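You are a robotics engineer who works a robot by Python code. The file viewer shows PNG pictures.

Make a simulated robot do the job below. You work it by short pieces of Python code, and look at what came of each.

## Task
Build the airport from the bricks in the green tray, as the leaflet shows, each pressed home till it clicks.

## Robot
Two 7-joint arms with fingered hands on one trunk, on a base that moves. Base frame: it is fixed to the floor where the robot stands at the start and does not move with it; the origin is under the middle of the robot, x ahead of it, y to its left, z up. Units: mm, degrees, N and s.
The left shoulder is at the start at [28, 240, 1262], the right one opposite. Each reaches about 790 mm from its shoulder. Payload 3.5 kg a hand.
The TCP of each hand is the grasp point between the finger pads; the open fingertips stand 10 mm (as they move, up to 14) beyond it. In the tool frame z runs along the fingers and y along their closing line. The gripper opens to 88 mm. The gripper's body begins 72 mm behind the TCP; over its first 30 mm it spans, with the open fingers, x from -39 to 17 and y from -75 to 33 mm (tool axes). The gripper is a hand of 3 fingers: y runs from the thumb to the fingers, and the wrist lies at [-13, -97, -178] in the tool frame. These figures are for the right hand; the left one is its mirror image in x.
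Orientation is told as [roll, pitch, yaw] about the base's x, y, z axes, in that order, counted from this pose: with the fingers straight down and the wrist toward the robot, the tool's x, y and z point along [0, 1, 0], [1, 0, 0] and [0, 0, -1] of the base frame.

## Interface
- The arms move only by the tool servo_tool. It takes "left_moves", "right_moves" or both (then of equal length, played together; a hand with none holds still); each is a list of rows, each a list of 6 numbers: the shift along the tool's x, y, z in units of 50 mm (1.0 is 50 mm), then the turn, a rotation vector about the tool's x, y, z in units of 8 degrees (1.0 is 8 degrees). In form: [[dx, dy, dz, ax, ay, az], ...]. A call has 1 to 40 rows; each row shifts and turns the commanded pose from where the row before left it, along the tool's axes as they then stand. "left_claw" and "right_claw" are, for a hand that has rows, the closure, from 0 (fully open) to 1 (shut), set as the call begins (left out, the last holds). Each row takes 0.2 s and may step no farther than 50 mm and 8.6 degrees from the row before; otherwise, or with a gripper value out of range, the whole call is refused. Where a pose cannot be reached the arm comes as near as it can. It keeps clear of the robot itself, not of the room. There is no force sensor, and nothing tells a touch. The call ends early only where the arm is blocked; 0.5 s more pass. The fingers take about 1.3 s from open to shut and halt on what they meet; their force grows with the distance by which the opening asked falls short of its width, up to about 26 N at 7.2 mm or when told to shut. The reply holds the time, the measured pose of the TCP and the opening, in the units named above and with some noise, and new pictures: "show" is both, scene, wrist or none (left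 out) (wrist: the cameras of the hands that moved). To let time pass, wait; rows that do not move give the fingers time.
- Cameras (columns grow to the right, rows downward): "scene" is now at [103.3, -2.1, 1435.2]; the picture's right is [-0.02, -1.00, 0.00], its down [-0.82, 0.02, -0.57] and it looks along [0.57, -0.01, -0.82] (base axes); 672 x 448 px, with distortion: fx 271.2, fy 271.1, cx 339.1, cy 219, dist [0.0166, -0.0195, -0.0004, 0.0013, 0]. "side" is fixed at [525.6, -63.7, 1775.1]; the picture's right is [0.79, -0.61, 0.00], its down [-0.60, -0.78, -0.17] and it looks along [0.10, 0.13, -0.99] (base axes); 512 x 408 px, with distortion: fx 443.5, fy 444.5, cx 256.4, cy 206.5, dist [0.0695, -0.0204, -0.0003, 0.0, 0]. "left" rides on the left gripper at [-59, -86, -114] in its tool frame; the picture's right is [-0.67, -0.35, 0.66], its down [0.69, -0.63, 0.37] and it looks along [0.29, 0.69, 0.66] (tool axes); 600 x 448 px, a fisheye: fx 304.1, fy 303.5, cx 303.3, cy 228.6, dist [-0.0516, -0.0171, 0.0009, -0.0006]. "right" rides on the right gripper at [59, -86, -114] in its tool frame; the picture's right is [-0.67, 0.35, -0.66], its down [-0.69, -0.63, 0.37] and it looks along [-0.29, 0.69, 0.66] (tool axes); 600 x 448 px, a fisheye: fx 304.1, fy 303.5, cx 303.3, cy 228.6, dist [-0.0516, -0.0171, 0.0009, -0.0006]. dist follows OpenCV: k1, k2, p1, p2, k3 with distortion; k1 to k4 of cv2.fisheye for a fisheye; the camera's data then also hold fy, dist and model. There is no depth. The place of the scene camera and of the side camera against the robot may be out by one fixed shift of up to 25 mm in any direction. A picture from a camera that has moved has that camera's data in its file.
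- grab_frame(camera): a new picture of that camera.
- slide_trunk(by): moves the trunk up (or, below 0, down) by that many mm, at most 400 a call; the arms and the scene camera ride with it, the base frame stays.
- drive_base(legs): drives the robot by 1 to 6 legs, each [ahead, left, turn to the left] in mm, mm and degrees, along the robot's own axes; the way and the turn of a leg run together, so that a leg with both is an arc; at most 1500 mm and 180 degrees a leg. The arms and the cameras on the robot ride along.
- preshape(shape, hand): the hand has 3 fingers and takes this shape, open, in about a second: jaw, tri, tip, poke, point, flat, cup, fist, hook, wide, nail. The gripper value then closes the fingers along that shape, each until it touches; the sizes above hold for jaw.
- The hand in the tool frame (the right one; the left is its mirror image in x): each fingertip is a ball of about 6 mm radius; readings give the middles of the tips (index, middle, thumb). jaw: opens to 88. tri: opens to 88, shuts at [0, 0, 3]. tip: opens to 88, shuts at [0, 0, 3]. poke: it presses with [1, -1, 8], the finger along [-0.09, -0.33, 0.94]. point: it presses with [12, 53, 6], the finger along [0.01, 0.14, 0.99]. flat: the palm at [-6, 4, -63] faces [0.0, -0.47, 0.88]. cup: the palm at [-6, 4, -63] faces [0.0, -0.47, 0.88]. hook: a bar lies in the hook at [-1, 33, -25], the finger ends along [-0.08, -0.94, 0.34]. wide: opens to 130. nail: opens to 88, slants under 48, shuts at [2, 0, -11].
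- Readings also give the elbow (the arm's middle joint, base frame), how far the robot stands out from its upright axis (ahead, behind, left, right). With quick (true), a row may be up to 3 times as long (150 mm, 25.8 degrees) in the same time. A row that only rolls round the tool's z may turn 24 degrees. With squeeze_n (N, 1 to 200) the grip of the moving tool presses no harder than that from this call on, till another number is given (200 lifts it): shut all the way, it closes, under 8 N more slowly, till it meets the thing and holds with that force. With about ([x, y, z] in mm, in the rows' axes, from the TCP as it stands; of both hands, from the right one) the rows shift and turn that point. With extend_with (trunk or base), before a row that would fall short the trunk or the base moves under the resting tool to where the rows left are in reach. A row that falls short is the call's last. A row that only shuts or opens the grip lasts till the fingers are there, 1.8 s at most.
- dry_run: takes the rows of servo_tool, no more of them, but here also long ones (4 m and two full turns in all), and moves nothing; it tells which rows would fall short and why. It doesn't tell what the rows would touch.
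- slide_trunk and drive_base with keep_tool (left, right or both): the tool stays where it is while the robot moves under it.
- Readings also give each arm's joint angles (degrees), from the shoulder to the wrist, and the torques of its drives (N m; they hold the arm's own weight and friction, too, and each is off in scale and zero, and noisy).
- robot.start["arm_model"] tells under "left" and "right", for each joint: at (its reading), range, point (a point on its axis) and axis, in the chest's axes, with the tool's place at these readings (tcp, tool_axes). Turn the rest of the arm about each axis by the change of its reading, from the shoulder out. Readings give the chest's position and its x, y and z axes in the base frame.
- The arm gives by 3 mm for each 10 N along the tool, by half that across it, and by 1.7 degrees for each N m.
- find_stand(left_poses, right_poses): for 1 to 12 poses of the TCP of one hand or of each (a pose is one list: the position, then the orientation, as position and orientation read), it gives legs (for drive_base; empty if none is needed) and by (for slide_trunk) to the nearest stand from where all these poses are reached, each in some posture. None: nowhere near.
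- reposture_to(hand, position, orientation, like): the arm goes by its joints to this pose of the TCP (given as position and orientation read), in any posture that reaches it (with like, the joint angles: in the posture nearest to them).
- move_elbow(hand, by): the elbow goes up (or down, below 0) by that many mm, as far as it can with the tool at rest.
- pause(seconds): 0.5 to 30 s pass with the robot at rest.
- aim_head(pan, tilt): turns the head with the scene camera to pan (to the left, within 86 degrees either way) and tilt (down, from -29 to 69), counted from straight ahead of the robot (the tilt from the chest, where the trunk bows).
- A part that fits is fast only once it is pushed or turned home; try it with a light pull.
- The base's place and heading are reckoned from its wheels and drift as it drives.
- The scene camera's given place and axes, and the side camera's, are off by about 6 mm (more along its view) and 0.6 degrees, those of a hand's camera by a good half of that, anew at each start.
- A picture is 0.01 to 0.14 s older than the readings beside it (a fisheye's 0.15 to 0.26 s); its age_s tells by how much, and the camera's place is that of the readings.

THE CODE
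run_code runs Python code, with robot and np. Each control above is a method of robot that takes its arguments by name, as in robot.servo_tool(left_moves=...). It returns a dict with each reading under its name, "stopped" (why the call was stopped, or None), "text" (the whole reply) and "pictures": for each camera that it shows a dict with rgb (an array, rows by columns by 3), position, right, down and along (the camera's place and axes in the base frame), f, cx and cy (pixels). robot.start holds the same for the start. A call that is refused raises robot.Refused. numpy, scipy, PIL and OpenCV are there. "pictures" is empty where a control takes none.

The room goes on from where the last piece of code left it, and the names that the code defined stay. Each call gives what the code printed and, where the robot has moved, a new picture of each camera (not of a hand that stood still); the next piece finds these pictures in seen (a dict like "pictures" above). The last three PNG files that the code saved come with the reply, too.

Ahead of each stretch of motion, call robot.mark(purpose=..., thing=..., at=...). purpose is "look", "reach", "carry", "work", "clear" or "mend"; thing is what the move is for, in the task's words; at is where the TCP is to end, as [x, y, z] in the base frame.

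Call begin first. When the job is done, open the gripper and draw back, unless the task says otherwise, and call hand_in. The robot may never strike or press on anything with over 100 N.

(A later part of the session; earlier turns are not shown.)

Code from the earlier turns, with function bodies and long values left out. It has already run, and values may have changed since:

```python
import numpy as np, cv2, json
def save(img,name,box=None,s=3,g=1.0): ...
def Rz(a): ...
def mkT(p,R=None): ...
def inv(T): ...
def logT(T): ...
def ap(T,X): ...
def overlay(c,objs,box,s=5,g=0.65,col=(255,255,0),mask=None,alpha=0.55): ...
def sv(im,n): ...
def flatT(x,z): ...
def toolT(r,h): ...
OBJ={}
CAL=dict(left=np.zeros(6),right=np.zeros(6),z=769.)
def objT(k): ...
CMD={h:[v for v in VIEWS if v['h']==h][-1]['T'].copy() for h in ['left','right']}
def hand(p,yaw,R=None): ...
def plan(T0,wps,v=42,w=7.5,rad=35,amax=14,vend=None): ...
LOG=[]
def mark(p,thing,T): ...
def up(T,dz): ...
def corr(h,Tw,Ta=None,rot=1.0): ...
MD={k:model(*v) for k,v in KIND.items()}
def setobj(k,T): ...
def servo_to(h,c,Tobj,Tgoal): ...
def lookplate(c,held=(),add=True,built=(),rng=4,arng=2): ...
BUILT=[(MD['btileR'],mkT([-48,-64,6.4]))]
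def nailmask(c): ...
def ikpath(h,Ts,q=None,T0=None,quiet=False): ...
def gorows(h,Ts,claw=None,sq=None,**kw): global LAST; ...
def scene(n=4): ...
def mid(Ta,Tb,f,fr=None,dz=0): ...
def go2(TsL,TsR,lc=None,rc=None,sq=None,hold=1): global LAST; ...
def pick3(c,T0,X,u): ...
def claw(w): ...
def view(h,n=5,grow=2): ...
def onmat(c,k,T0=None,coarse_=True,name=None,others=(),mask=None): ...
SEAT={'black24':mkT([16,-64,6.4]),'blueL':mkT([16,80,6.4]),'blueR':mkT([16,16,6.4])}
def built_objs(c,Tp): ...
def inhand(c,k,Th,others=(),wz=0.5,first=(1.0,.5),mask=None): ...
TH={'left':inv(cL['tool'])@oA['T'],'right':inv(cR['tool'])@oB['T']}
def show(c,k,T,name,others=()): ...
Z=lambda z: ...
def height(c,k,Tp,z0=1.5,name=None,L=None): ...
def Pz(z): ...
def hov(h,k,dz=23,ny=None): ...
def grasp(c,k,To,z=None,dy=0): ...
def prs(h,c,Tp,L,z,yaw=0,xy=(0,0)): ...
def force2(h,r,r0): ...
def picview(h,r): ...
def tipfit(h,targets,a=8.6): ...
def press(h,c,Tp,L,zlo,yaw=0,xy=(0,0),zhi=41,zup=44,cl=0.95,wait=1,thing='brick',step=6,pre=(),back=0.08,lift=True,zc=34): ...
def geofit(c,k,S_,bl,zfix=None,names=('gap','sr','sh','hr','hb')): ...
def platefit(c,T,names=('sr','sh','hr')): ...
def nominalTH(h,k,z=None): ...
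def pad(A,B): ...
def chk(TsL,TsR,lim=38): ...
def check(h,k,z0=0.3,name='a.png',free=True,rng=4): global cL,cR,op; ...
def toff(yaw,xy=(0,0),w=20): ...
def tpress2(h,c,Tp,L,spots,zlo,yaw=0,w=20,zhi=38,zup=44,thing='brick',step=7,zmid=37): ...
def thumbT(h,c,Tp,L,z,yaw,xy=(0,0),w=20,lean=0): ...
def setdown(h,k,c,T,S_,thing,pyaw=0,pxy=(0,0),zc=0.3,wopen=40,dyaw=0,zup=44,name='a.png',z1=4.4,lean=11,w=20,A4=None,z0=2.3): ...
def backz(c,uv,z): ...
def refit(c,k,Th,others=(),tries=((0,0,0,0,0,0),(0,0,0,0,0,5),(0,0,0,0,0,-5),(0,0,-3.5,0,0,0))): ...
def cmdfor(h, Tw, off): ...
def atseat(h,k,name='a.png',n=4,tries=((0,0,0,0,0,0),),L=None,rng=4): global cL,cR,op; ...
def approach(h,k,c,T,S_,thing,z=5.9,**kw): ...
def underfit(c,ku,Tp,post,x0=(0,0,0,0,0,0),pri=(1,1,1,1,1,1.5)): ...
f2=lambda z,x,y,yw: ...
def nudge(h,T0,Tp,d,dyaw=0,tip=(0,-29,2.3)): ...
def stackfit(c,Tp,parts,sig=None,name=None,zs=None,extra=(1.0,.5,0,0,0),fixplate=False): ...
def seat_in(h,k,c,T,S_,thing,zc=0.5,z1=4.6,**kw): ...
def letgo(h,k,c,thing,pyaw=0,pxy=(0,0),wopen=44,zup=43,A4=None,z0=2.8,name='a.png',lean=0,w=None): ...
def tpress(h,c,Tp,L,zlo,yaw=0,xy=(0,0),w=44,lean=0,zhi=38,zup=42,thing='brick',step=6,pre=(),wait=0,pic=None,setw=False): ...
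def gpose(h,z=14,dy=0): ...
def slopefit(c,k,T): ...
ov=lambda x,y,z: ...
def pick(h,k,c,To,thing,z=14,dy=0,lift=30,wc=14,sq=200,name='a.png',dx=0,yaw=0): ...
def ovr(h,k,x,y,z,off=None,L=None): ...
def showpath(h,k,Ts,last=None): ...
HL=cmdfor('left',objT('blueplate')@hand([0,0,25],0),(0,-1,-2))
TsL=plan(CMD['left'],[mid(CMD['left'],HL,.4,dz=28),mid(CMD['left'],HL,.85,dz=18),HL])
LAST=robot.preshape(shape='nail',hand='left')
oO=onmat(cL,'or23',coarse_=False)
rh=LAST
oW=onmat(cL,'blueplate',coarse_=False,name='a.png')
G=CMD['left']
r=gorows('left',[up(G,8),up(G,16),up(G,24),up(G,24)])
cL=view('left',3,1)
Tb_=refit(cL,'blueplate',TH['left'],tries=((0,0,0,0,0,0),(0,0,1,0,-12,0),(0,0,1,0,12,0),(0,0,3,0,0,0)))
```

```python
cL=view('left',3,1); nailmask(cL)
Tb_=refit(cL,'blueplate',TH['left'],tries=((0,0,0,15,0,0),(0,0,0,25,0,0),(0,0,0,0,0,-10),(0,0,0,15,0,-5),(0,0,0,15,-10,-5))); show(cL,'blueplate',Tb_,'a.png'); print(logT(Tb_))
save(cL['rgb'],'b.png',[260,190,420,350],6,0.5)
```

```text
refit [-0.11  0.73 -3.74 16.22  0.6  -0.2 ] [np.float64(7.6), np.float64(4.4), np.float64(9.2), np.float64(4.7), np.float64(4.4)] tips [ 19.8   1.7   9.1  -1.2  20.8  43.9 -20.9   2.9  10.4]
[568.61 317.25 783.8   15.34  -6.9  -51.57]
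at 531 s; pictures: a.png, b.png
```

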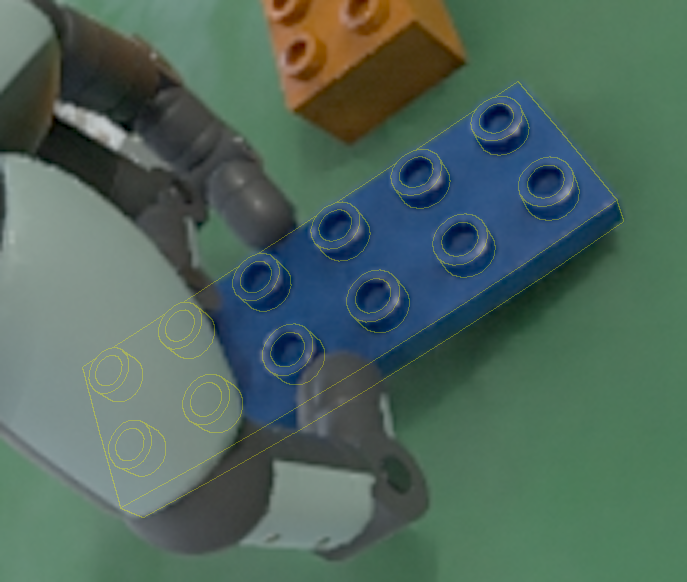

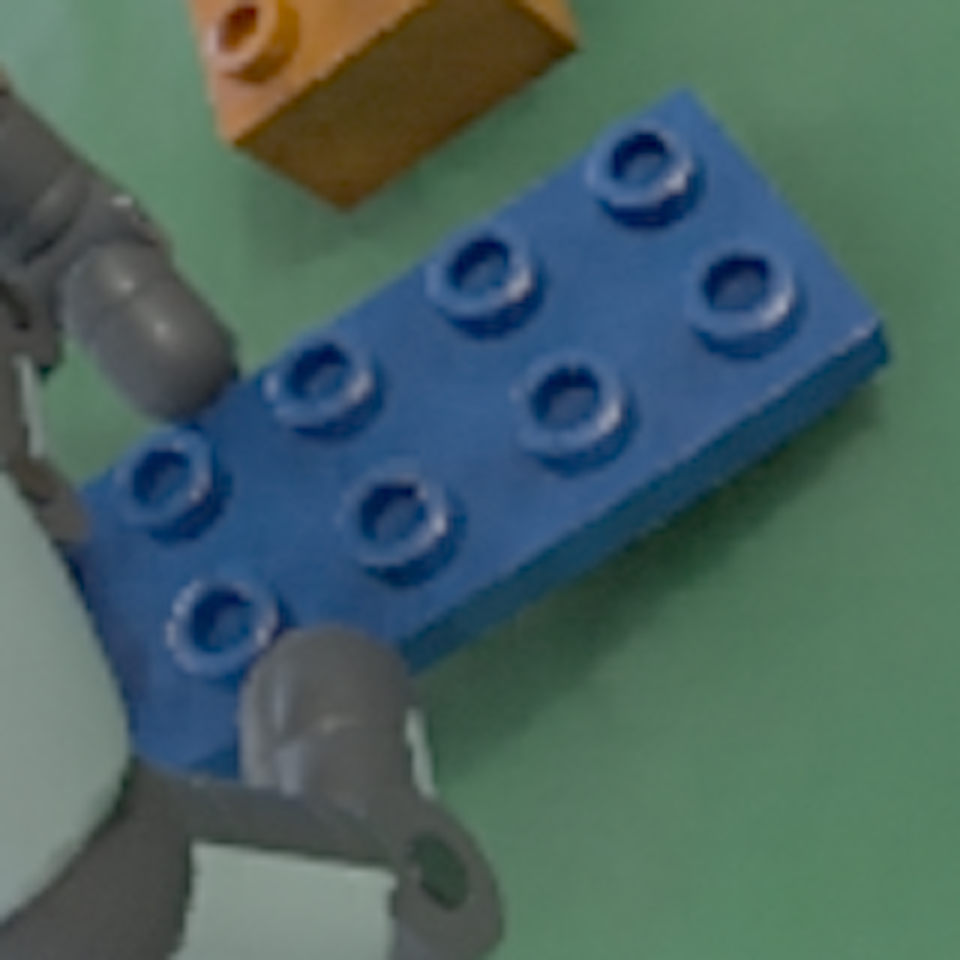

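```python
import inspect
names=[k for k,v in globals().items() if callable(v) and getattr(v,'__module__',None) in (None,'__main__','builtins') and hasattr(v,'__code__')]
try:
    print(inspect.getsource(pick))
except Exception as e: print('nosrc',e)
import dis
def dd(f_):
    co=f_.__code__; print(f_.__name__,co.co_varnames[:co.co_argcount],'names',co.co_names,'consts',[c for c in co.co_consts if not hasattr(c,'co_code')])
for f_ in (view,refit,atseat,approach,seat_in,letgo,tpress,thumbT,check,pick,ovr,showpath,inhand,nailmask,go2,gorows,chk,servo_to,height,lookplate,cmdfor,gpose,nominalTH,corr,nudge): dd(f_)
c=view('left'); print(c.keys())
save(c['rgb'],'a.png',(170,130,420,400),4)
```

```text
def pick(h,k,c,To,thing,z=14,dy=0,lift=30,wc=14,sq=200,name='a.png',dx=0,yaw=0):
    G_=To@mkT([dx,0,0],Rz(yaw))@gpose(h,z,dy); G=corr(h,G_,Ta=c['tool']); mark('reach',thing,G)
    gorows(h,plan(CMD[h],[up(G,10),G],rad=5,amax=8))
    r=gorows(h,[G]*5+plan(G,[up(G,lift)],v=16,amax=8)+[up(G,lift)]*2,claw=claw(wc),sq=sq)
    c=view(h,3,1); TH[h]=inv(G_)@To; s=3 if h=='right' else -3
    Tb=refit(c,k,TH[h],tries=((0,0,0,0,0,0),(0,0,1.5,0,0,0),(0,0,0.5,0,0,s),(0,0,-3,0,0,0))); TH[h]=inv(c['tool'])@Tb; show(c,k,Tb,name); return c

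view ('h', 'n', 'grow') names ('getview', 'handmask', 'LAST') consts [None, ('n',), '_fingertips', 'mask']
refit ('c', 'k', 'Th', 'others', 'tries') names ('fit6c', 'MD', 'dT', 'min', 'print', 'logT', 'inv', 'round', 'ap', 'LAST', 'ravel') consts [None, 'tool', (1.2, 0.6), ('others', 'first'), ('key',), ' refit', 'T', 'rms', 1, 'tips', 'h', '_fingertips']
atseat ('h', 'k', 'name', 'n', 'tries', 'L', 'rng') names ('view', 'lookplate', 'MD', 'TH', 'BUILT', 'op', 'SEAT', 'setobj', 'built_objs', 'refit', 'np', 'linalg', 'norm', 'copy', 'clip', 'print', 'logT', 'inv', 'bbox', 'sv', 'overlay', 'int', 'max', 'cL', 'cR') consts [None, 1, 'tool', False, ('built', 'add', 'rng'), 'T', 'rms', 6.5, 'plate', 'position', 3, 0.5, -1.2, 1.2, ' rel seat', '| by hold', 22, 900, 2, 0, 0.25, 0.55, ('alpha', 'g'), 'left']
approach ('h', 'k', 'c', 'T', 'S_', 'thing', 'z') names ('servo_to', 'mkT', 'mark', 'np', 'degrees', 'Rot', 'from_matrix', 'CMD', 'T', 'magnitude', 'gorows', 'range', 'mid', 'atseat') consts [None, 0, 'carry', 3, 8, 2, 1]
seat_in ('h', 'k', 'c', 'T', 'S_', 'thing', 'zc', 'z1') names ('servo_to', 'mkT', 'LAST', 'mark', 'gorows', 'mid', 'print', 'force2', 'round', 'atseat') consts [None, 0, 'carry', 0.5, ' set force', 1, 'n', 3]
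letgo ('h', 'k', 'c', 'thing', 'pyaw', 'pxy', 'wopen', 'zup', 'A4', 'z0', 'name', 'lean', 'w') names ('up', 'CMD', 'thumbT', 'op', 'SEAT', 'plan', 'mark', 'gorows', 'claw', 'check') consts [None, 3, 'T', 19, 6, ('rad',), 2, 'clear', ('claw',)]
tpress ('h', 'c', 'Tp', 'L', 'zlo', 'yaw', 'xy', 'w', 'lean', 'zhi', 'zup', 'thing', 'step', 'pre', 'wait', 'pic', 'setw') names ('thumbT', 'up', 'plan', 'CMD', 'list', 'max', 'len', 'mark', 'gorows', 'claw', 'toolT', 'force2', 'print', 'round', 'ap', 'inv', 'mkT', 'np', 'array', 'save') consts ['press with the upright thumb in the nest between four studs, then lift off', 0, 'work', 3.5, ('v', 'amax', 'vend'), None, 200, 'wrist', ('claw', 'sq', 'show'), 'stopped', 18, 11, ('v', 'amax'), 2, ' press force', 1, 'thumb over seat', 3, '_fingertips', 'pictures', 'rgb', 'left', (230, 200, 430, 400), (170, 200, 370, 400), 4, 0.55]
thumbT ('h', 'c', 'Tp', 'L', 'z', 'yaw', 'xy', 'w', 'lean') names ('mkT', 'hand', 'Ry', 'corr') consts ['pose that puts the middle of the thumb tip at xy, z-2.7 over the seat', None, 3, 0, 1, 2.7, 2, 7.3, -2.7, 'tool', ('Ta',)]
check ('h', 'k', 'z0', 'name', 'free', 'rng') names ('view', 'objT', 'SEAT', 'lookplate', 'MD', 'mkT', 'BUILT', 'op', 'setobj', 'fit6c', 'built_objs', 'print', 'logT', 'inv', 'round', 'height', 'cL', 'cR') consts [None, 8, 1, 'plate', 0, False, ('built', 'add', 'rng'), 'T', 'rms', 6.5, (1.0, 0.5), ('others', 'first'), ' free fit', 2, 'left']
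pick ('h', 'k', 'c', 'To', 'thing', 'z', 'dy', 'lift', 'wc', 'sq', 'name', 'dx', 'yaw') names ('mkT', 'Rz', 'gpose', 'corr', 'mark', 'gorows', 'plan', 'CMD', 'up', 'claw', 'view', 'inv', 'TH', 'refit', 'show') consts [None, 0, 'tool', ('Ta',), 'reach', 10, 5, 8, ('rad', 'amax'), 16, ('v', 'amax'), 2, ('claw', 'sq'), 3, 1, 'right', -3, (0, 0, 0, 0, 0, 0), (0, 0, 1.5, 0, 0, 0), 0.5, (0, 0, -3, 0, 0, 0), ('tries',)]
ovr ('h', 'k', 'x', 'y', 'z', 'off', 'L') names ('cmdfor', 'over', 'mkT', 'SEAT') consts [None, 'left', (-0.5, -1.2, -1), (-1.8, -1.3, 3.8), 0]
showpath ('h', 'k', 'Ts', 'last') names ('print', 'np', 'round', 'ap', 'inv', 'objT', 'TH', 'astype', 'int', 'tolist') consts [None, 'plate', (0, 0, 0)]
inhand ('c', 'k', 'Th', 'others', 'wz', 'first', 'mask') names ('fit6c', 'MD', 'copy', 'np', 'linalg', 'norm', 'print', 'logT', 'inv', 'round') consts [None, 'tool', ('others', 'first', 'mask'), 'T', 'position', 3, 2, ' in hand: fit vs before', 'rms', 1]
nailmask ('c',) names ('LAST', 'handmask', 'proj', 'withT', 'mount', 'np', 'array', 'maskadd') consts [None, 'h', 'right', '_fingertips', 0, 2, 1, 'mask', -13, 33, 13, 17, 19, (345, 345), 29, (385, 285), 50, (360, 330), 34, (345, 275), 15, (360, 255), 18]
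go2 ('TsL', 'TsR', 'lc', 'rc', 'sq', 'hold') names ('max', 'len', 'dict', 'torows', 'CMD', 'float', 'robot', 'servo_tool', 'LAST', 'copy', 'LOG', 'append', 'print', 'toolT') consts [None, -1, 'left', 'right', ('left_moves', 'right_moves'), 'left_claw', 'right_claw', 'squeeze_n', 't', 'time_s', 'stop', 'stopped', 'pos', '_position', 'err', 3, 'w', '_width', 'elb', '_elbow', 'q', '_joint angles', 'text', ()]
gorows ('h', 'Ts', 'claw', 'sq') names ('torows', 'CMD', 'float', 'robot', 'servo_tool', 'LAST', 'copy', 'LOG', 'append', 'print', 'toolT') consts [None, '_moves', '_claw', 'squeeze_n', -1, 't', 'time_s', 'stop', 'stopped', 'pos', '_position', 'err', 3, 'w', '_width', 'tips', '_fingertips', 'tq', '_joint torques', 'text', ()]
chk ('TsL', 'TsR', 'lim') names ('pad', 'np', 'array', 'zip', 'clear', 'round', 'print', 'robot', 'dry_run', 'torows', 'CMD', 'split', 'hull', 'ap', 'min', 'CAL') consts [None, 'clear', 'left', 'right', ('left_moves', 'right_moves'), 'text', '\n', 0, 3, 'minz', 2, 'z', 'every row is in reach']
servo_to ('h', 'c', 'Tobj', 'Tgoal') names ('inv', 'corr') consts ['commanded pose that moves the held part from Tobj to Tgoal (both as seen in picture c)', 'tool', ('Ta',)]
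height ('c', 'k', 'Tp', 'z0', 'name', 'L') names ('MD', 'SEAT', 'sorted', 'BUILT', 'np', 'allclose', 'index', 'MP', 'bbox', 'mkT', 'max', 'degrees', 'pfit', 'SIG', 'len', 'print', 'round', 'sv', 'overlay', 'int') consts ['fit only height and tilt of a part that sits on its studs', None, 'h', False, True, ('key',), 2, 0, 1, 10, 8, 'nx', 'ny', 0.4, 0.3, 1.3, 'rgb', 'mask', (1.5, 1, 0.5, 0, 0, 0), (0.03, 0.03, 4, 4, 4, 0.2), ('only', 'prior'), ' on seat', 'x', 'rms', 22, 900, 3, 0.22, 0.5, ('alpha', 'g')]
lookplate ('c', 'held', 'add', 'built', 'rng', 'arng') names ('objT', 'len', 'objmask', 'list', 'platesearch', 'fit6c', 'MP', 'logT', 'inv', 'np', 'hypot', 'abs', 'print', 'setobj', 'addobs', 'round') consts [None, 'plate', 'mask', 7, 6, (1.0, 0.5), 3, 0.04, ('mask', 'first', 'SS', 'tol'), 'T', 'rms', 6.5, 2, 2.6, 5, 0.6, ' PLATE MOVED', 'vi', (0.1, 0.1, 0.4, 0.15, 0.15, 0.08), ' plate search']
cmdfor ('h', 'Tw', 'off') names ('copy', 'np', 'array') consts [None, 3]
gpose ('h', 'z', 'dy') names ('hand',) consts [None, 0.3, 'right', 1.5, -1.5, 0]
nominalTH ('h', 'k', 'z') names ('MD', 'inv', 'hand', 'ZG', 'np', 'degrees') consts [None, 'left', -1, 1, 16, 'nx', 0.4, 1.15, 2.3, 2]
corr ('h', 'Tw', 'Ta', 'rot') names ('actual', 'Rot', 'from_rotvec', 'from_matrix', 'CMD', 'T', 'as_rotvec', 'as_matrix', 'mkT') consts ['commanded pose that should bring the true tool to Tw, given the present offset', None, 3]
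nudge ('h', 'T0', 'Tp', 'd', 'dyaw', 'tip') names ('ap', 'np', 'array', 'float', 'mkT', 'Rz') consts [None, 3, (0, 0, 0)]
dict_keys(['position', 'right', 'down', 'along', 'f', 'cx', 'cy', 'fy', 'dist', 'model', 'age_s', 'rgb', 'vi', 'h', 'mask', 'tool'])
at 531 s; pictures: a.png
```

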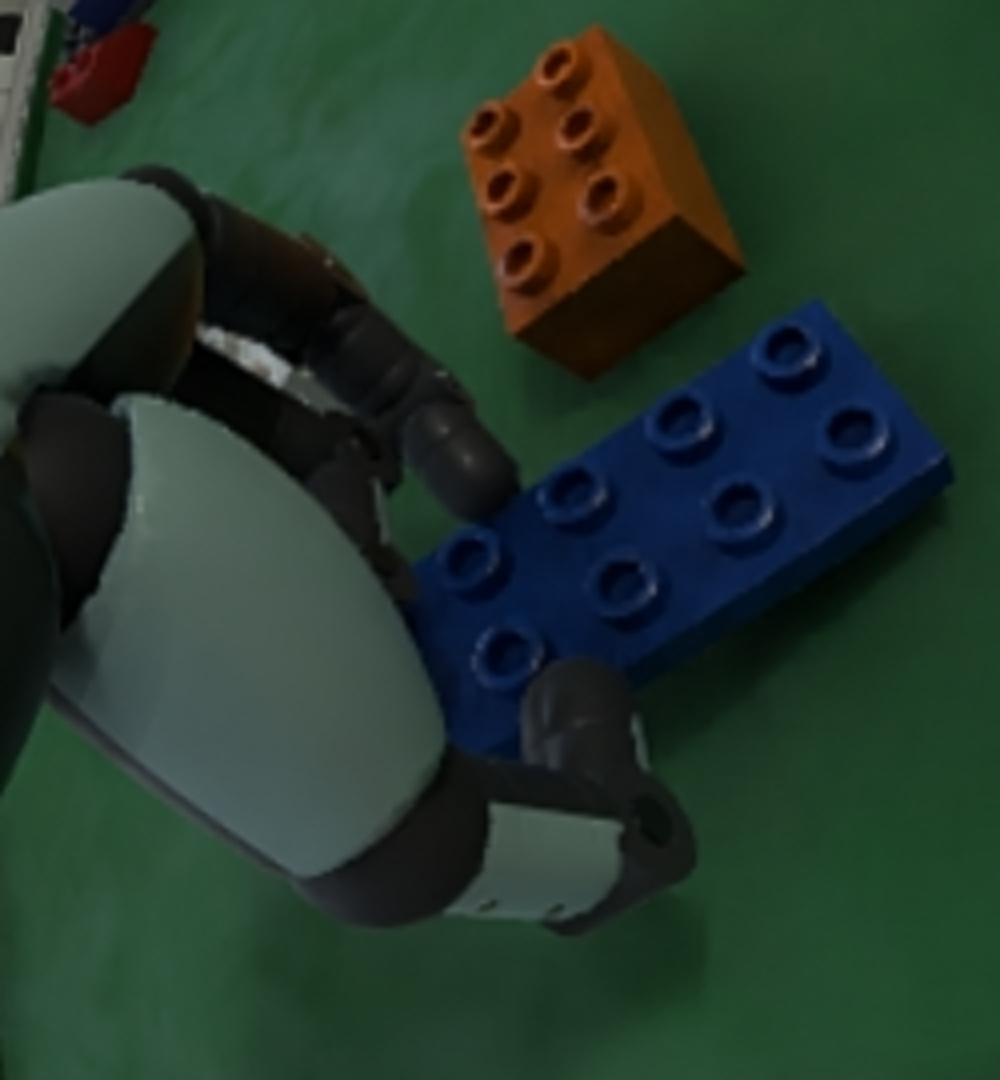

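```python
print(G, list(SEAT.keys()), list(MD.keys()))
print(OBJ['plate'], LAST['left_fingertips'], LAST['left_width'])
c=view('left',6,1); nailmask(c)
k='blueplate'
print(MD[k]['nx'],MD[k]['ny'],MD[k]['h'])
TH['left']=inv(cL['tool'])@Tb_
T=refit(c,k,TH['left'],tries=((0,0,0,0,0,0),(0,0,0,4,0,0),(0,0,0,-4,0,0)))
print(logT(T), logT(inv(objT(k))@T))
print('ends',ap(T,np.array([[0,-48,0],[0,48,0],[16,-48,0],[-16,-48,0]]))-[0,0,CAL['z']])
show(c,k,T,'a.png')
s=scene(3)
```

```text
[[  0.78   0.62  -0.01 569.36]
 [  0.62  -0.78  -0.01 318.27]
 [ -0.01  -0.    -1.   763.34]
 [  0.     0.     0.     1.  ]] ['black24', 'blueL', 'blueR', 'w26', 'redB', 'w22', 'lb23', 'yel22', 'redA', 'blueplate', 'bslope', 'oround', 'w24', 'lb24', 'slopeA', 'slopeB', 'yround'] ['yel22', 'slopeA', 'blueplate', 'w24', 'redA', 'slopeB', 'or23', 'wtile', 'w26', 'btileL', 'w22', 'blueL', 'purple', 'blueR', 'btileR', 'bslope', 'black24', 'lb23', 'redB', 'lb24', 'yround', 'oround']
[863.45  -6.07  28.49] [[-1.5, 19.1, -9.8], [7.2, -1.5, -48.7], [-0.6, -21.6, -11.8]] 26.3
2 6 6.4
 refit [-0.02 -0.05 -0.03 -0.33  0.15 -0.21] [np.float64(4.4), np.float64(4.4), np.float64(4.4)] tips [ 19.8   1.8   9.2  -1.4  20.6  44.  -20.9   2.9  10.4]
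[568.57 317.24 783.76  15.11  -6.58 -51.77] [-0.4   1.29 17.7  15.91  0.68 -0.17]
ends [[532.08 288.96   4.54]
 [605.05 345.52  30.86]
 [541.93 276.35   4.35]
 [522.24 301.57   4.74]]
at 531 s; pictures: a.png
```

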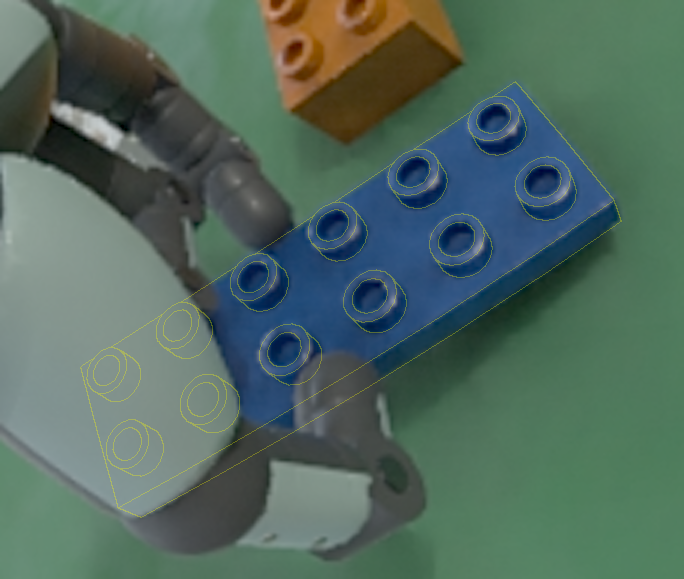

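```python
for h,Cm,r in LOG[-10:]:
    if h=='left':
        Tt=toolT(r,h); tp=ap(Tt,np.array(r[h+'_fingertips']))
        print(r['time_s'],'cmd z',round(Cm[2,3]-CAL['z'],1),'z',round(Tt[2,3]-CAL['z'],1),'w',r[h+'_width'],'tips z',(tp[:,2]-CAL['z']).round(1),r[h+'_fingertips'])
print('--- nail shape history')
for h,Cm,r in LOG:
    tp=np.array(r[h+'_fingertips'])
    if tp[1][2]<-35 and r[h+'_width']<32:
        Tt=toolT(r,h); t2=ap(Tt,tp)
        print(h,r['time_s'],'z',round(Tt[2,3]-CAL['z'],1),'w',r[h+'_width'],'tips z',(t2[[0,2],2]-CAL['z']).round(1),tp[[0,2]].ravel())
print(MD['blueplate']['g'])
```

```text
515.0 cmd z 83.5 z 82.6 w 24.9 tips z [79.2 80.4 79.7] [[-5.2, 18.1, 3.6], [9.5, 18.9, 2.1], [0.3, -21.4, 2.9]]
515.9 cmd z 80.5 z 81.1 w 25.4 tips z [77.7 79.1 78.1] [[-5.2, 18.1, 3.6], [9.5, 18.9, 2.1], [0.3, -21.4, 2.9]]
516.6 cmd z 77.5 z 79.1 w 26.3 tips z [75.7 77.1 76.1] [[-5.2, 18.1, 3.6], [9.5, 18.9, 2.1], [0.3, -21.4, 2.9]]
518.5 cmd z 105.2 z 105.9 w 43.9 tips z [102.1 103.1 103.5] [[-4.9, 28.2, 3.9], [9.4, 28.2, 3.0], [-0.3, -28.9, 2.3]]
520.3 cmd z 77.2 z 92.0 w 44.1 tips z [87.7 88.5 90.5] [[-4.9, 28.2, 3.9], [9.4, 28.2, 3.0], [2.2, -26.8, 1.9]]
521.6 cmd z 107.2 z 106.5 w 44.1 tips z [102.8 103.7 104.2] [[-4.9, 28.2, 3.9], [9.4, 28.2, 3.0], [-0.4, -29.1, 2.2]]
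526.9 cmd z 27.0 z 22.5 w 40.5 tips z [33.5 61.3 33. ] [[0.4, 26.2, -11.0], [6.5, -2.7, -38.7], [-0.5, -27.5, -10.5]]
528.4 cmd z -2.7 z -4.4 w 40.6 tips z [ 7.  34.3  6. ] [[-1.6, 26.1, -11.3], [6.5, -2.7, -38.7], [-0.5, -27.5, -10.5]]
529.3 cmd z -2.7 z -4.6 w 29.9 tips z [ 7.  34.1  5.8] [[-1.2, 20.1, -11.5], [6.5, -2.7, -38.7], [-0.9, -22.0, -10.5]]
530.6 cmd z 21.3 z 16.1 w 26.3 tips z [26.  64.8 27.9] [[-1.5, 19.1, -9.8], [7.2, -1.5, -48.7], [-0.6, -21.6, -11.8]]
--- nail shape history
right 20.2 z -4.3 w 31.6 tips z [6.7 6.6] [  1.6  20.2 -10.9   1.  -21.7 -10.9]
right 21.9 z 30.5 w 0.0 tips z [41. 43.] [  4.4   3.4 -10.4   1.4  -9.4 -12.5]
right 26.0 z 22.2 w 0.0 tips z [32.5 34.5] [  4.4   3.4 -10.4   2.3  -5.  -11.8]
right 27.1 z 14.6 w 0.0 tips z [25.2 26.5] [  4.4   3.4 -10.4   2.3  -5.  -11.8]
right 28.1 z 6.6 w 0.0 tips z [18.9 20.2] [  4.1   0.8 -12.1   1.1  -5.1 -13.6]
left 72.6 z -4.5 w 31.4 tips z [6.3 7.3] [ -1.7  20.8 -10.6  -1.2 -21.1 -11.9]
left 74.3 z 28.5 w 24.7 tips z [39.3 41.1] [ -1.8  17.2 -10.7  -1.  -20.8 -12.6]
left 78.2 z 15.7 w 24.7 tips z [25.4 26.6] [ -1.5  18.2 -10.5  -1.6 -20.5  -9.9]
left 79.4 z 7.1 w 25.3 tips z [15.6 18.3] [ -2.3  19.5  -9.8  -1.6 -20.5  -9.9]
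left 80.3 z 8.3 w 25.3 tips z [16.7 19.5] [ -2.3  19.5  -9.8  -1.6 -20.5  -9.9]
left 96.4 z -5.2 w 31.8 tips z [6.1 7. ] [ -1.1  19.9 -11.1  -1.4 -21.8 -12.3]
left 98.1 z 33.6 w 25.6 tips z [44.4 45.9] [ -1.9  17.2 -10.7  -1.  -21.3 -12.4]
left 102.7 z 15.7 w 26.5 tips z [26.5 27.7] [ -1.4  19.5 -10.5  -1.2 -20.3 -12.1]
left 108.9 z -5.6 w 30.8 tips z [5.6 6.6] [ -1.   18.9 -11.1  -1.3 -22.5 -12.3]
left 110.3 z 28.4 w 24.4 tips z [37.8 38.6] [ -2.2  18.   -9.3  -1.3 -19.3 -10.3]
left 130.1 z -5.6 w 29.1 tips z [5.8 6.9] [ -0.8  19.9 -11.4  -1.1 -20.  -12.4]
left 131.4 z 0.8 w 16.9 tips z [12.7 12.4] [ -1.6  13.2 -11.9  -2.1 -14.  -11.5]
left 132.4 z 0.9 w 9.5 tips z [12.1 12.9] [ -3.    9.4 -11.2  -2.3 -10.9 -11.9]
left 136.0 z -5.4 w 29.9 tips z [5.9 6.6] [ -1.5  20.6 -11.4  -1.5 -21.2 -11.8]
left 137.1 z 5.0 w 26.8 tips z [15.4 17.3] [ -0.8  18.5 -10.5  -0.8 -19.9 -12.1]
left 142.4 z -5.2 w 29.8 tips z [5.8 6.4] [ -0.4  20.6 -10.9  -1.2 -22.  -11.6]
left 143.9 z 1.0 w 26.3 tips z [11.8 12.4] [ -0.9  18.5 -11.1  -0.3 -19.7 -11.5]
left 147.2 z -5.8 w 12.6 tips z [6.9 6.4] [ -2.8  10.9 -12.7  -2.4 -11.2 -12.1]
left 149.1 z 17.8 w 17.8 tips z [29.1 29.6] [ -1.5  15.1 -11.2  -1.9 -15.8 -11.6]
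left 152.3 z -4.1 w 7.9 tips z [7.1 8.9] [ -2.5   8.6 -10.9  -2.3  -9.8 -12.8]
left 154.0 z -4.1 w 9.3 tips z [7.1 8.5] [ -2.5  10.2 -11.   -1.6 -10.2 -12.4]
left 156.1 z 39.5 w 10.2 tips z [50.7 51.4] [ -2.1  11.2 -11.3  -1.6 -10.2 -12.4]
left 158.4 z 60.0 w 10.3 tips z [71.4 72.2] [ -2.1  11.2 -11.3  -1.6 -10.2 -12.4]
left 165.0 z 218.2 w 10.3 tips z [228.8 230.9] [ -2.1  11.2 -11.3  -1.6 -10.2 -12.4]
left 170.3 z -5.4 w 28.6 tips z [6.4 6.6] [ -1.5  17.7 -11.8  -0.6 -21.3 -12. ]
left 172.4 z -4.7 w 28.4 tips z [6.  7.2] [ -1.   20.7 -10.7  -0.6 -19.8 -11.8]
left 173.1 z -4.8 w 25.8 tips z [6.4 7.1] [ -1.8  17.7 -11.2  -0.6 -19.5 -11.8]
left 174.8 z -4.1 w 8.9 tips z [8.6 8.1] [ -3.6   7.9 -12.6  -2.4 -11.3 -12.3]
left 180.7 z -6.0 w 22.0 tips z [5.5 5.6] [ -2.4  16.1 -11.5  -2.3 -16.4 -11.5]
left 181.7 z 1.8 w 20.8 tips z [12.3 13.4] [ -2.2  16.  -10.5  -2.3 -16.4 -11.5]
left 187.9 z 122.6 w 20.8 tips z [124.2 121.9] [ -2.2  16.  -10.5  -0.3 -15.6 -11.6]
left 281.1 z 4.5 w 14.7 tips z [16.7 16.6] [ -2.6   9.4 -11.9  -1.8 -14.3 -12.4]
left 282.8 z 37.4 w 5.5 tips z [47.6 46.8] [ -2.8   8.7 -10.1  -1.4  -9.1  -9.4]
left 285.7 z 24.0 w 5.4 tips z [21.1 21.9] [ -0.9   5.5   3.   -0.7 -10.2   2.1]
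left 288.9 z 36.6 w 3.9 tips z [32.6 34.4] [-1.8  8.   4.1  0.1 -8.9  2.2]
left 294.0 z -6.2 w 21.0 tips z [5.8 6.8] [ -2.3  14.1 -11.9  -0.9 -16.5 -13. ]
left 295.1 z 10.3 w 23.7 tips z [21.6 22.1] [ -1.9  17.9 -11.3  -1.  -18.1 -11.7]
left 296.0 z -5.9 w 23.8 tips z [5.4 5.9] [ -1.9  17.9 -11.3  -1.  -18.1 -11.7]
left 299.3 z -5.8 w 29.2 tips z [5.1 6.4] [ -0.8  18.8 -10.9  -1.  -21.  -12.1]
left 300.4 z 13.4 w 23.7 tips z [24.2 25.4] [ -1.9  17.5 -10.8  -0.9 -18.8 -11.9]
left 302.0 z 12.3 w 24.0 tips z [21.1 26.1] [ -1.9  17.5 -10.8  -1.7 -19.9 -11.5]
left 303.9 z 6.8 w 25.4 tips z [14.9 21.4] [ -2.1  18.  -11.   -1.7 -19.9 -11.5]
left 529.3 z -4.6 w 29.9 tips z [7.  5.8] [ -1.2  20.1 -11.5  -0.9 -22.  -10.5]
left 530.6 z 16.1 w 26.3 tips z [26.  27.9] [ -1.5  19.1  -9.8  -0.6 -21.6 -11.8]
{'p': 16.0, 'gap': 0.38, 'sr': 4.4, 'sh': 4.3, 'hr': 2.9, 'hb': 19.2, 'hp': 6.4, 'lip': 3.4}
at 531 s; pictures: none, as the robot has not moved
```

```python
for k_,L_ in SEAT.items(): print(k_,logT(L_)[[0,1,2,5]],MD[k_]['nx'],MD[k_]['ny'])
k='blueplate'
THtilt=inv(c['tool'])@T
# level version of the hold
Tlev=mkT(T[:3,3],Rz(logT(T)[5])); TH['left']=inv(c['tool'])@Tlev; print(logT(inv(TH['left'])))
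A=ovr('left',k,0,0,30)
C0=CMD['left']
W1=up(C0,42); W2=mid(C0,A,0.35); W2[2,3]=C0[2,3]+62; W3=mid(C0,A,0.8); W3[2,3]=A[2,3]+6
TsL=plan(C0,[W1,W2,W3,A],v=28,w=5.5,rad=22,amax=7)
print(len(TsL)); showpath('left',k,TsL)
print(chk(TsL,[CMD['right']]))
print(ikpath('left',TsL,quiet=True) if False else '')
```

```text
black24 [ 16.  -64.    6.4   0. ] 4 2
blueL [16.  80.   6.4  0. ] 2 2
blueR [16.  16.   6.4  0. ] 2 2
w26 [16.  48.  25.6  0. ] 2 6
redB [ 16.  -64.   25.6   0. ] 2 2
w22 [ 16.  -64.   44.8   0. ] 2 2
lb23 [16.  72.  44.8  0. ] 2 3
yel22 [16.  32.  44.8  0. ] 2 2
redA [ 16. -64.  64.   0.] 2 2
blueplate [16. 48. 64.  0.] 2 6
bslope [16.  16.  70.4  0. ] 2 2
oround [16.  64.  70.4  0. ] 2 2
w24 [ 16.  -64.   83.2   0. ] 2 4
lb24 [ 16.  -64.  102.4   0. ] 2 4
slopeA [ 16.  -80.  121.6   0. ] 2 2
slopeB [ 16.  -48.  121.6 180. ] 2 2
yround [ 16.  -64.  140.8   0. ] 2 2
[  0.83   0.6   -0.72 127.2  127.25   0.17]
20
[[-105, 426, 27], [-105, 426, 38], [-104, 423, 54], [-99, 409, 66], [-91, 384, 70], [-83, 358, 74], [-75, 333, 78], [-67, 308, 82], [-58, 282, 85], [-50, 257, 88], [-42, 231, 90], [-34, 206, 93], [-26, 181, 95], [-18, 155, 98], [-9, 130, 100], [-1, 105, 99], [7, 81, 98], [12, 64, 96], [16, 53, 95], [17, 49, 95]]
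clear [387. 388. 387. 378. 362. 347. 335. 324. 316. 288. 261. 236. 214. 198. 186. 181. 180. 177. 178. 178.]
['every row is in reach', 'left fingertips at the last pose, as now bent (base frame): [[872.0, 53.0, 869.0], [849.0, 49.0, 907.0], [837.0, 33.0, 870.0]]', 'right fingertips at the last pose, as now bent (base frame): [[641.0, -145.0, 774.0], [652.0, -154.0, 774.0], [609.0, -192.0, 775.0]]']
left minz [17. 28. 44. 56. 60. 64. 68. 72. 75. 78. 80. 83. 85. 88. 90. 90. 88. 86. 86. 85.]
right minz [1. 1. 1. 1. 1. 1. 1. 1. 1. 1. 1. 1. 1. 1. 1. 1. 1. 1. 1. 1.]
True
at 531 s; pictures: scene, side
```

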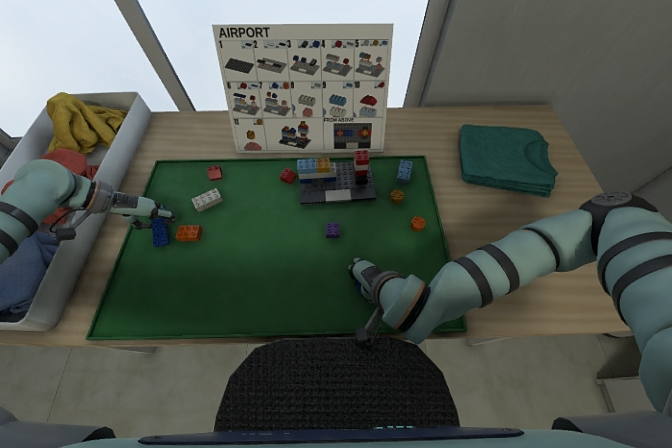

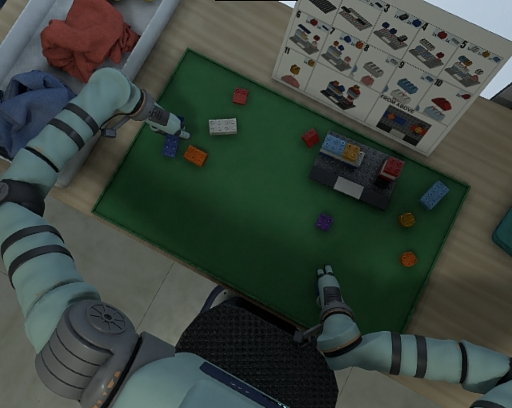

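```python
mark('carry','blue 2x6 plate',A)
r=gorows('left',TsL+[A]*2)
c=view('left',4,1); nailmask(c)
save(c['rgb'],'a.png',(170,100,470,400),3,0.7)
```

```text
left t 536.0 stop None pos [855.9, 45.9, 858.9] err [ 0.33  0.02 -1.44] w 25.1 tips [[-1.5, 18.5, -10.8], [7.4, -2.6, -40.8], [-1.8, -19.3, -10.5]] tq [13.5, 3.73, 3.4, 4.21, -0.39, 0.21, -0.05]
at 536 s; pictures: scene, left, side, a.png
```

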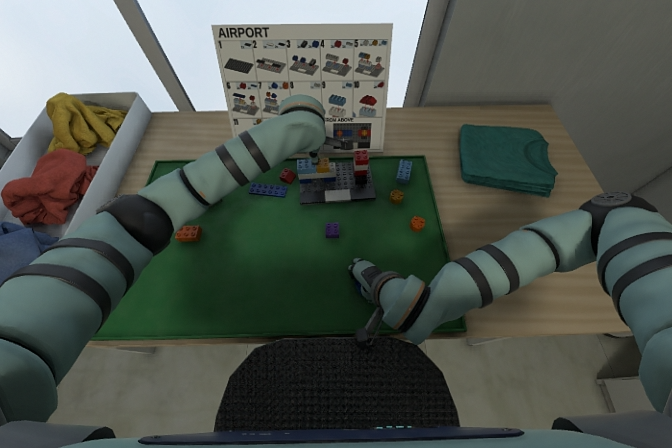

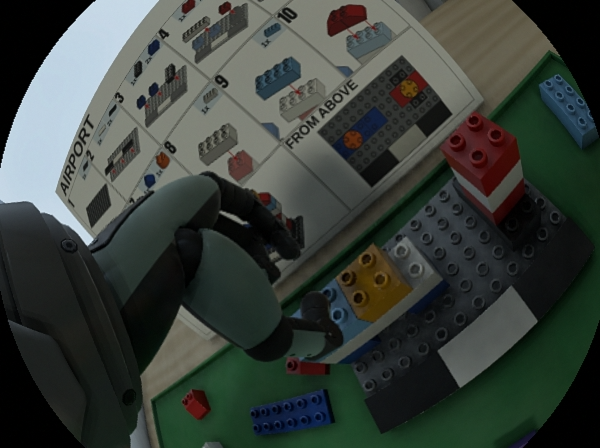

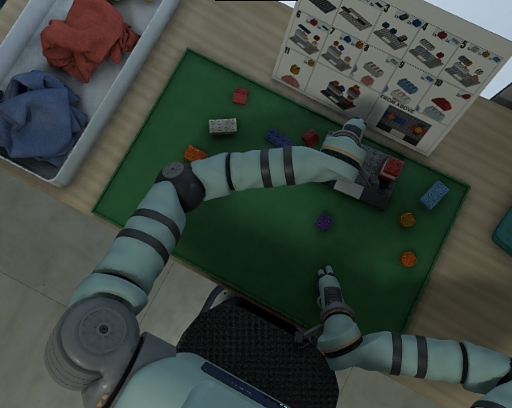

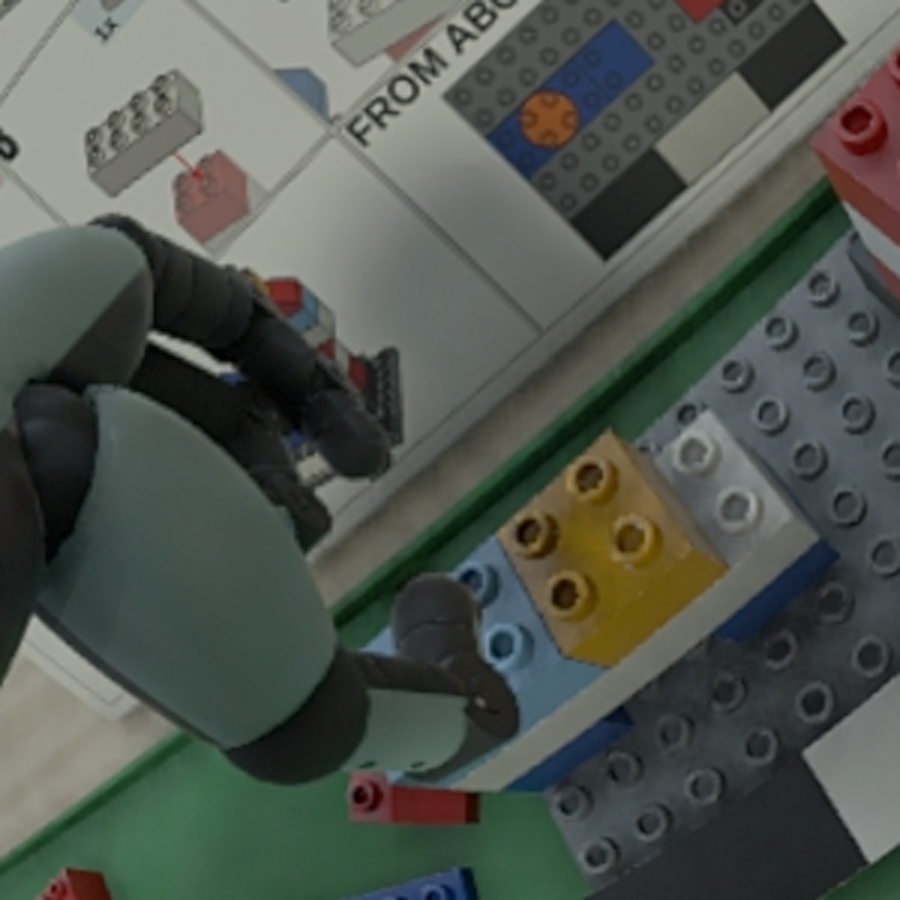

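```python
for h,Cm,r in LOG[:14]:
    tp=np.array(r[h+'_fingertips']); Tt=toolT(r,h); t2=ap(Tt,tp)
    print(h,r['time_s'],'cmdz',round(Cm[2,3]-CAL['z'],1),'z',round(Tt[2,3]-CAL['z'],1),'w',r[h+'_width'],'tips z',(t2[:,2]-CAL['z']).round(1),tp.ravel())
save(c['rgb'],'a.png',(170,330,370,448),5,0.7)
```

```text
left 11.3 cmdz 45.5 z 45.1 w 47.2 tips z [41.6 42.2 42.1] [ -5.2  29.5   3.5   9.4  30.1   3.   -0.6 -29.2   3. ]
right 11.3 cmdz 45.5 z 47.4 w 47.5 tips z [43.9 43.9 44.4] [  4.2  29.3   3.6  -8.9  30.1   3.6  -0.2 -29.7   2.9]
right 12.7 cmdz 7.8 z 10.1 w 47.5 tips z [6.6 6.7 7.1] [  4.2  29.3   3.6  -8.9  30.1   3.6  -0.2 -29.7   2.9]
right 13.1 cmdz 5.9 z 9.7 w 47.4 tips z [6.2 6.3 6.7] [  4.2  29.3   3.6  -8.9  30.1   3.6  -0.2 -29.7   2.9]
right 13.8 cmdz 5.9 z 9.9 w 33.9 tips z [6.3 7.4 6.5] [  5.8  20.7   3.7  -9.5  22.2   2.7  -0.1 -25.4   3.4]
right 14.7 cmdz 7.2 z 12.6 w 9.2 tips z [7.8 8.1 8.8] [  4.9   5.9   4.8  -8.5  11.1   4.7  -0.1 -16.2   3.8]
right 15.8 cmdz 38.7 z 42.2 w 13.8 tips z [39.3 39.3 40.3] [  4.1  11.4   2.9  -8.4  13.3   3.    0.7 -13.3   1.9]
right 18.0 cmdz 17.5 z 19.9 w 42.7 tips z [31.2 59.3 31.3] [  0.1  28.2 -11.3  -8.1  -3.  -39.4  -0.2 -26.8 -11.4]
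right 19.5 cmdz -7.6 z -3.8 w 41.8 tips z [ 7.4 35.6  7. ] [  0.5  26.6 -11.1  -8.1  -3.  -39.4   0.5 -26.3 -10.8]
right 20.2 cmdz -7.6 z -4.3 w 31.6 tips z [ 6.7 35.1  6.6] [  1.6  20.2 -10.9  -8.1  -3.  -39.4   1.  -21.7 -10.9]
right 21.9 cmdz 28.4 z 30.5 w 0.0 tips z [41.  69.5 43. ] [  4.4   3.4 -10.4  -8.3  -3.2 -39.    1.4  -9.4 -12.5]
right 26.0 cmdz 19.5 z 22.2 w 0.0 tips z [32.5 69.9 34.5] [  4.4   3.4 -10.4  -8.   -2.9 -48.    2.3  -5.  -11.8]
right 27.1 cmdz 11.5 z 14.6 w 0.0 tips z [25.2 62.3 26.5] [  4.4   3.4 -10.4  -8.   -2.9 -48.    2.3  -5.  -11.8]
right 28.1 cmdz 4.0 z 6.6 w 0.0 tips z [18.9 54.3 20.2] [  4.1   0.8 -12.1  -7.3  -1.8 -48.    1.1  -5.1 -13.6]
at 536 s; pictures: a.png
```

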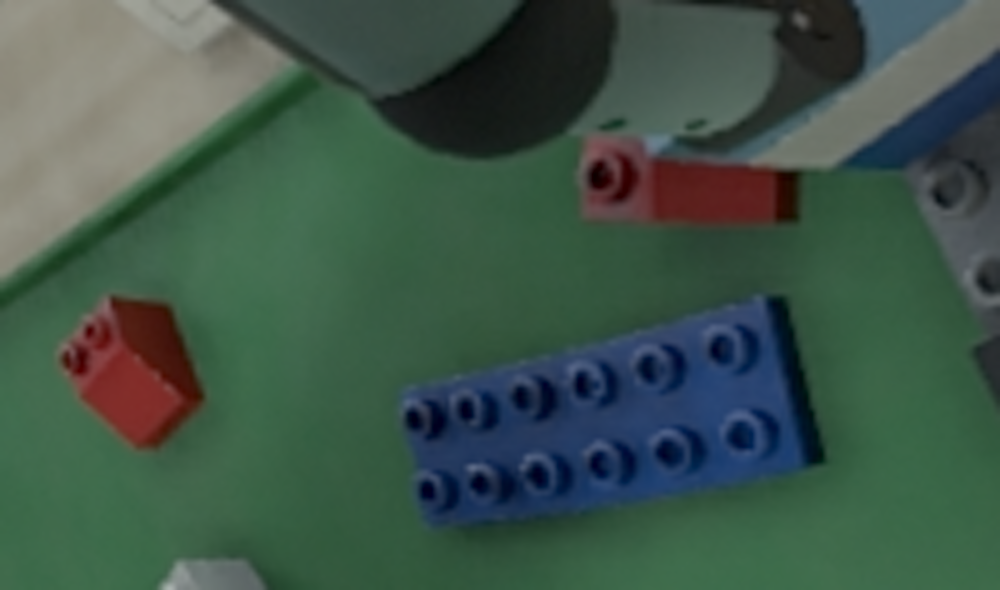

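```python
k='blueplate'
c=view('left',8,1); nailmask(c)
op=lookplate(c,[],built=BUILT,add=False,rng=3); cH=c; opH=op; CMDH=CMD['left'].copy()
if op['rms']<6.5: setobj('plate',op['T'])
pxs=np.array([[420,416],[432,490],[728,346],[746,433]])/5+[170,330]-0.4
X=[[8,40,10.7],[-8,40,10.7],[8,-40,10.7],[-8,-40,10.7]]
T0=pick3(c,flatT([760,140,20],CAL['z']),X,pxs)
c['mask']=np.ones_like(c['mask'])&c['mask']; mk=c['mask'].copy(); mk[380:446,235:345]=True; c['mask']=mk
o=onmat(c,k,T0,coarse_=False,name='a.png'); print(logT(o['T'])); setobj(k,o['T'])
for kk in ('slopeB','w24','purple'): print(kk,logT(inv(objT(k))@objT(kk))[[0,1,5]])
print('in plate frame',logT(inv(objT('plate'))@objT(k))[[0,1,5]])
s=scene(4); b=[225,140,345,215]; sv(overlay(s,[(MD[k],objT(k)),(MD['slopeB'],objT('slopeB'))],b,8,alpha=.3,g=0.8),'b.png')
```

```text
plate search [0.   2.   0.25] [862.01  -4.79 766.62  -0.01  -0.04  28.48] rms 3.79
pick [ 9.91  3.29 -3.71] [-0.3  0.2  0.1 -0.2 -0.1  0.   0.3  0. ]
  blueplate moved [-0.4   1.35  0.02] rms 5.0 tips rel part [  75.2 -120.3  103.9   52.3 -116.2  133.6   38.3 -128.6  103.1]
[767.43 147.66 766.06   0.     0.    16.31]
slopeB [ 47.4  -44.8  -15.27]
w24 [-53.51 140.69  39.92]
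purple [ -98.72 -184.64    8.29]
in plate frame [-10.43 179.11 -12.17]
at 536 s; pictures: a.png, b.png
```

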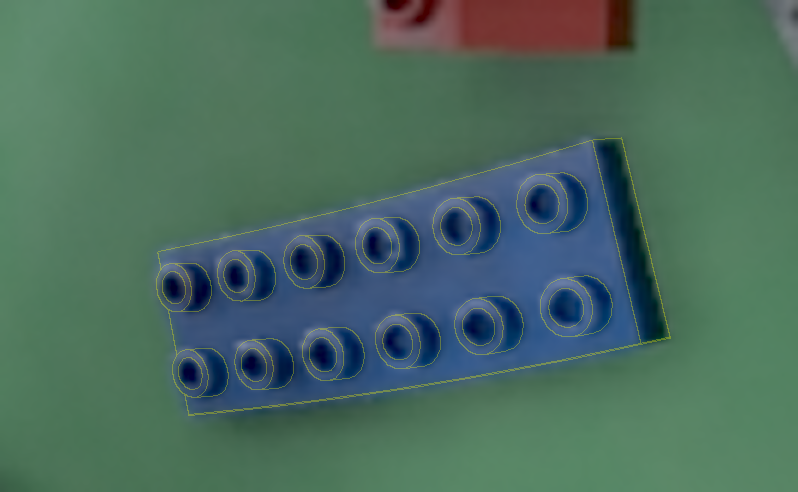

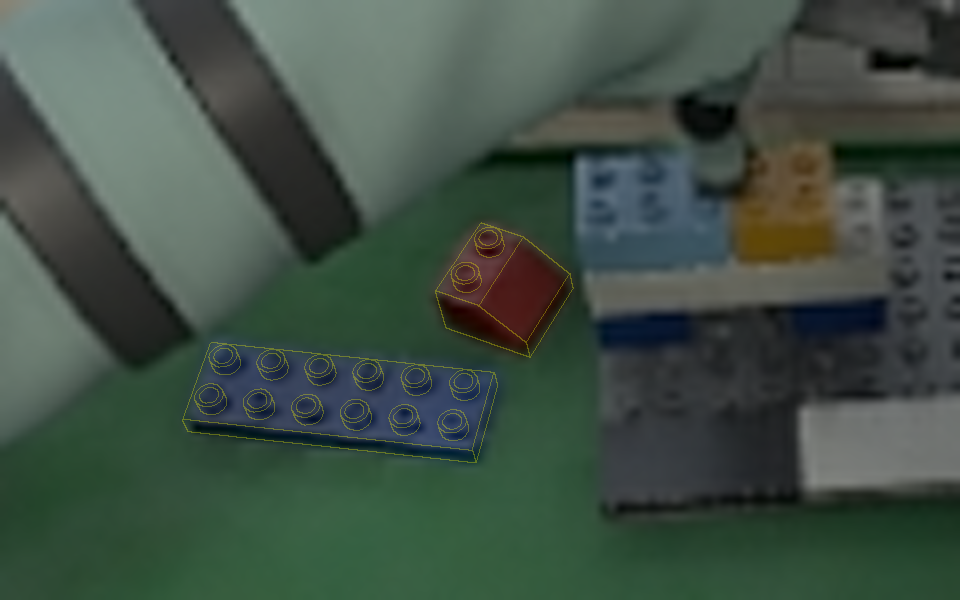

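```python
To=objT(k)
Hh=cmdfor('left',To@hand([0.3,1.05,10],0),(-0.3,-0.8,-1.5))
C0=CMD['left']; W1=mid(C0,Hh,0.72); W1[2,3]=C0[2,3]-12
TsL=plan(C0,[W1,Hh],v=36,rad=25,amax=12)
print([np.round(ap(inv(objT('plate'))@T_,[0,0,-4.5])).astype(int).tolist() for T_ in TsL])
assert chk(TsL,[CMD['right']])
mark('mend','blue 2x6 plate',Hh)
r=gorows('left',TsL+[Hh]*2,claw=claw(40),sq=5)
c=view('left',5,1); nailmask(c); o=onmat(c,k,name='a.png'); cL=c
```

```text
[[17, 55, 98], [13, 73, 96], [7, 102, 92], [1, 133, 85], [-4, 154, 66], [-7, 168, 39], [-9, 177, 23], [-9, 181, 16]]
clear [178. 179. 181. 184. 184. 184. 187. 189.]
['every row is in reach', 'left fingertips at the last pose, as now bent (base frame): [[787.0, 152.0, 787.0], [763.0, 154.0, 815.0], [750.0, 141.0, 786.0]]', 'right fingertips at the last pose, as now bent (base frame): [[641.0, -145.0, 774.0], [652.0, -154.0, 774.0], [609.0, -192.0, 775.0]]']
left minz [84. 82. 78. 72. 52. 26.  9.  2.]
right minz [1. 1. 1. 1. 1. 1. 1. 1.]
left t 538.0 stop None pos [767.4, 147.4, 774.4] err [-0.32 -2.15 -3.16] w 40.5 tips [[-0.7, 26.2, -10.6], [7.4, -2.6, -40.8], [-1.3, -26.4, -11.4]] tq [11.44, 6.23, 3.78, 4.62, -0.26, 0.2, 0.02]
  blueplate moved [-1.61 -1.88 -0.16] rms 4.8 tips rel part [ 28.2   1.5  19.6  -1.    9.5  49.5 -24.4   0.5  19.8]
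at 538 s; pictures: scene, left, side, a.png
```

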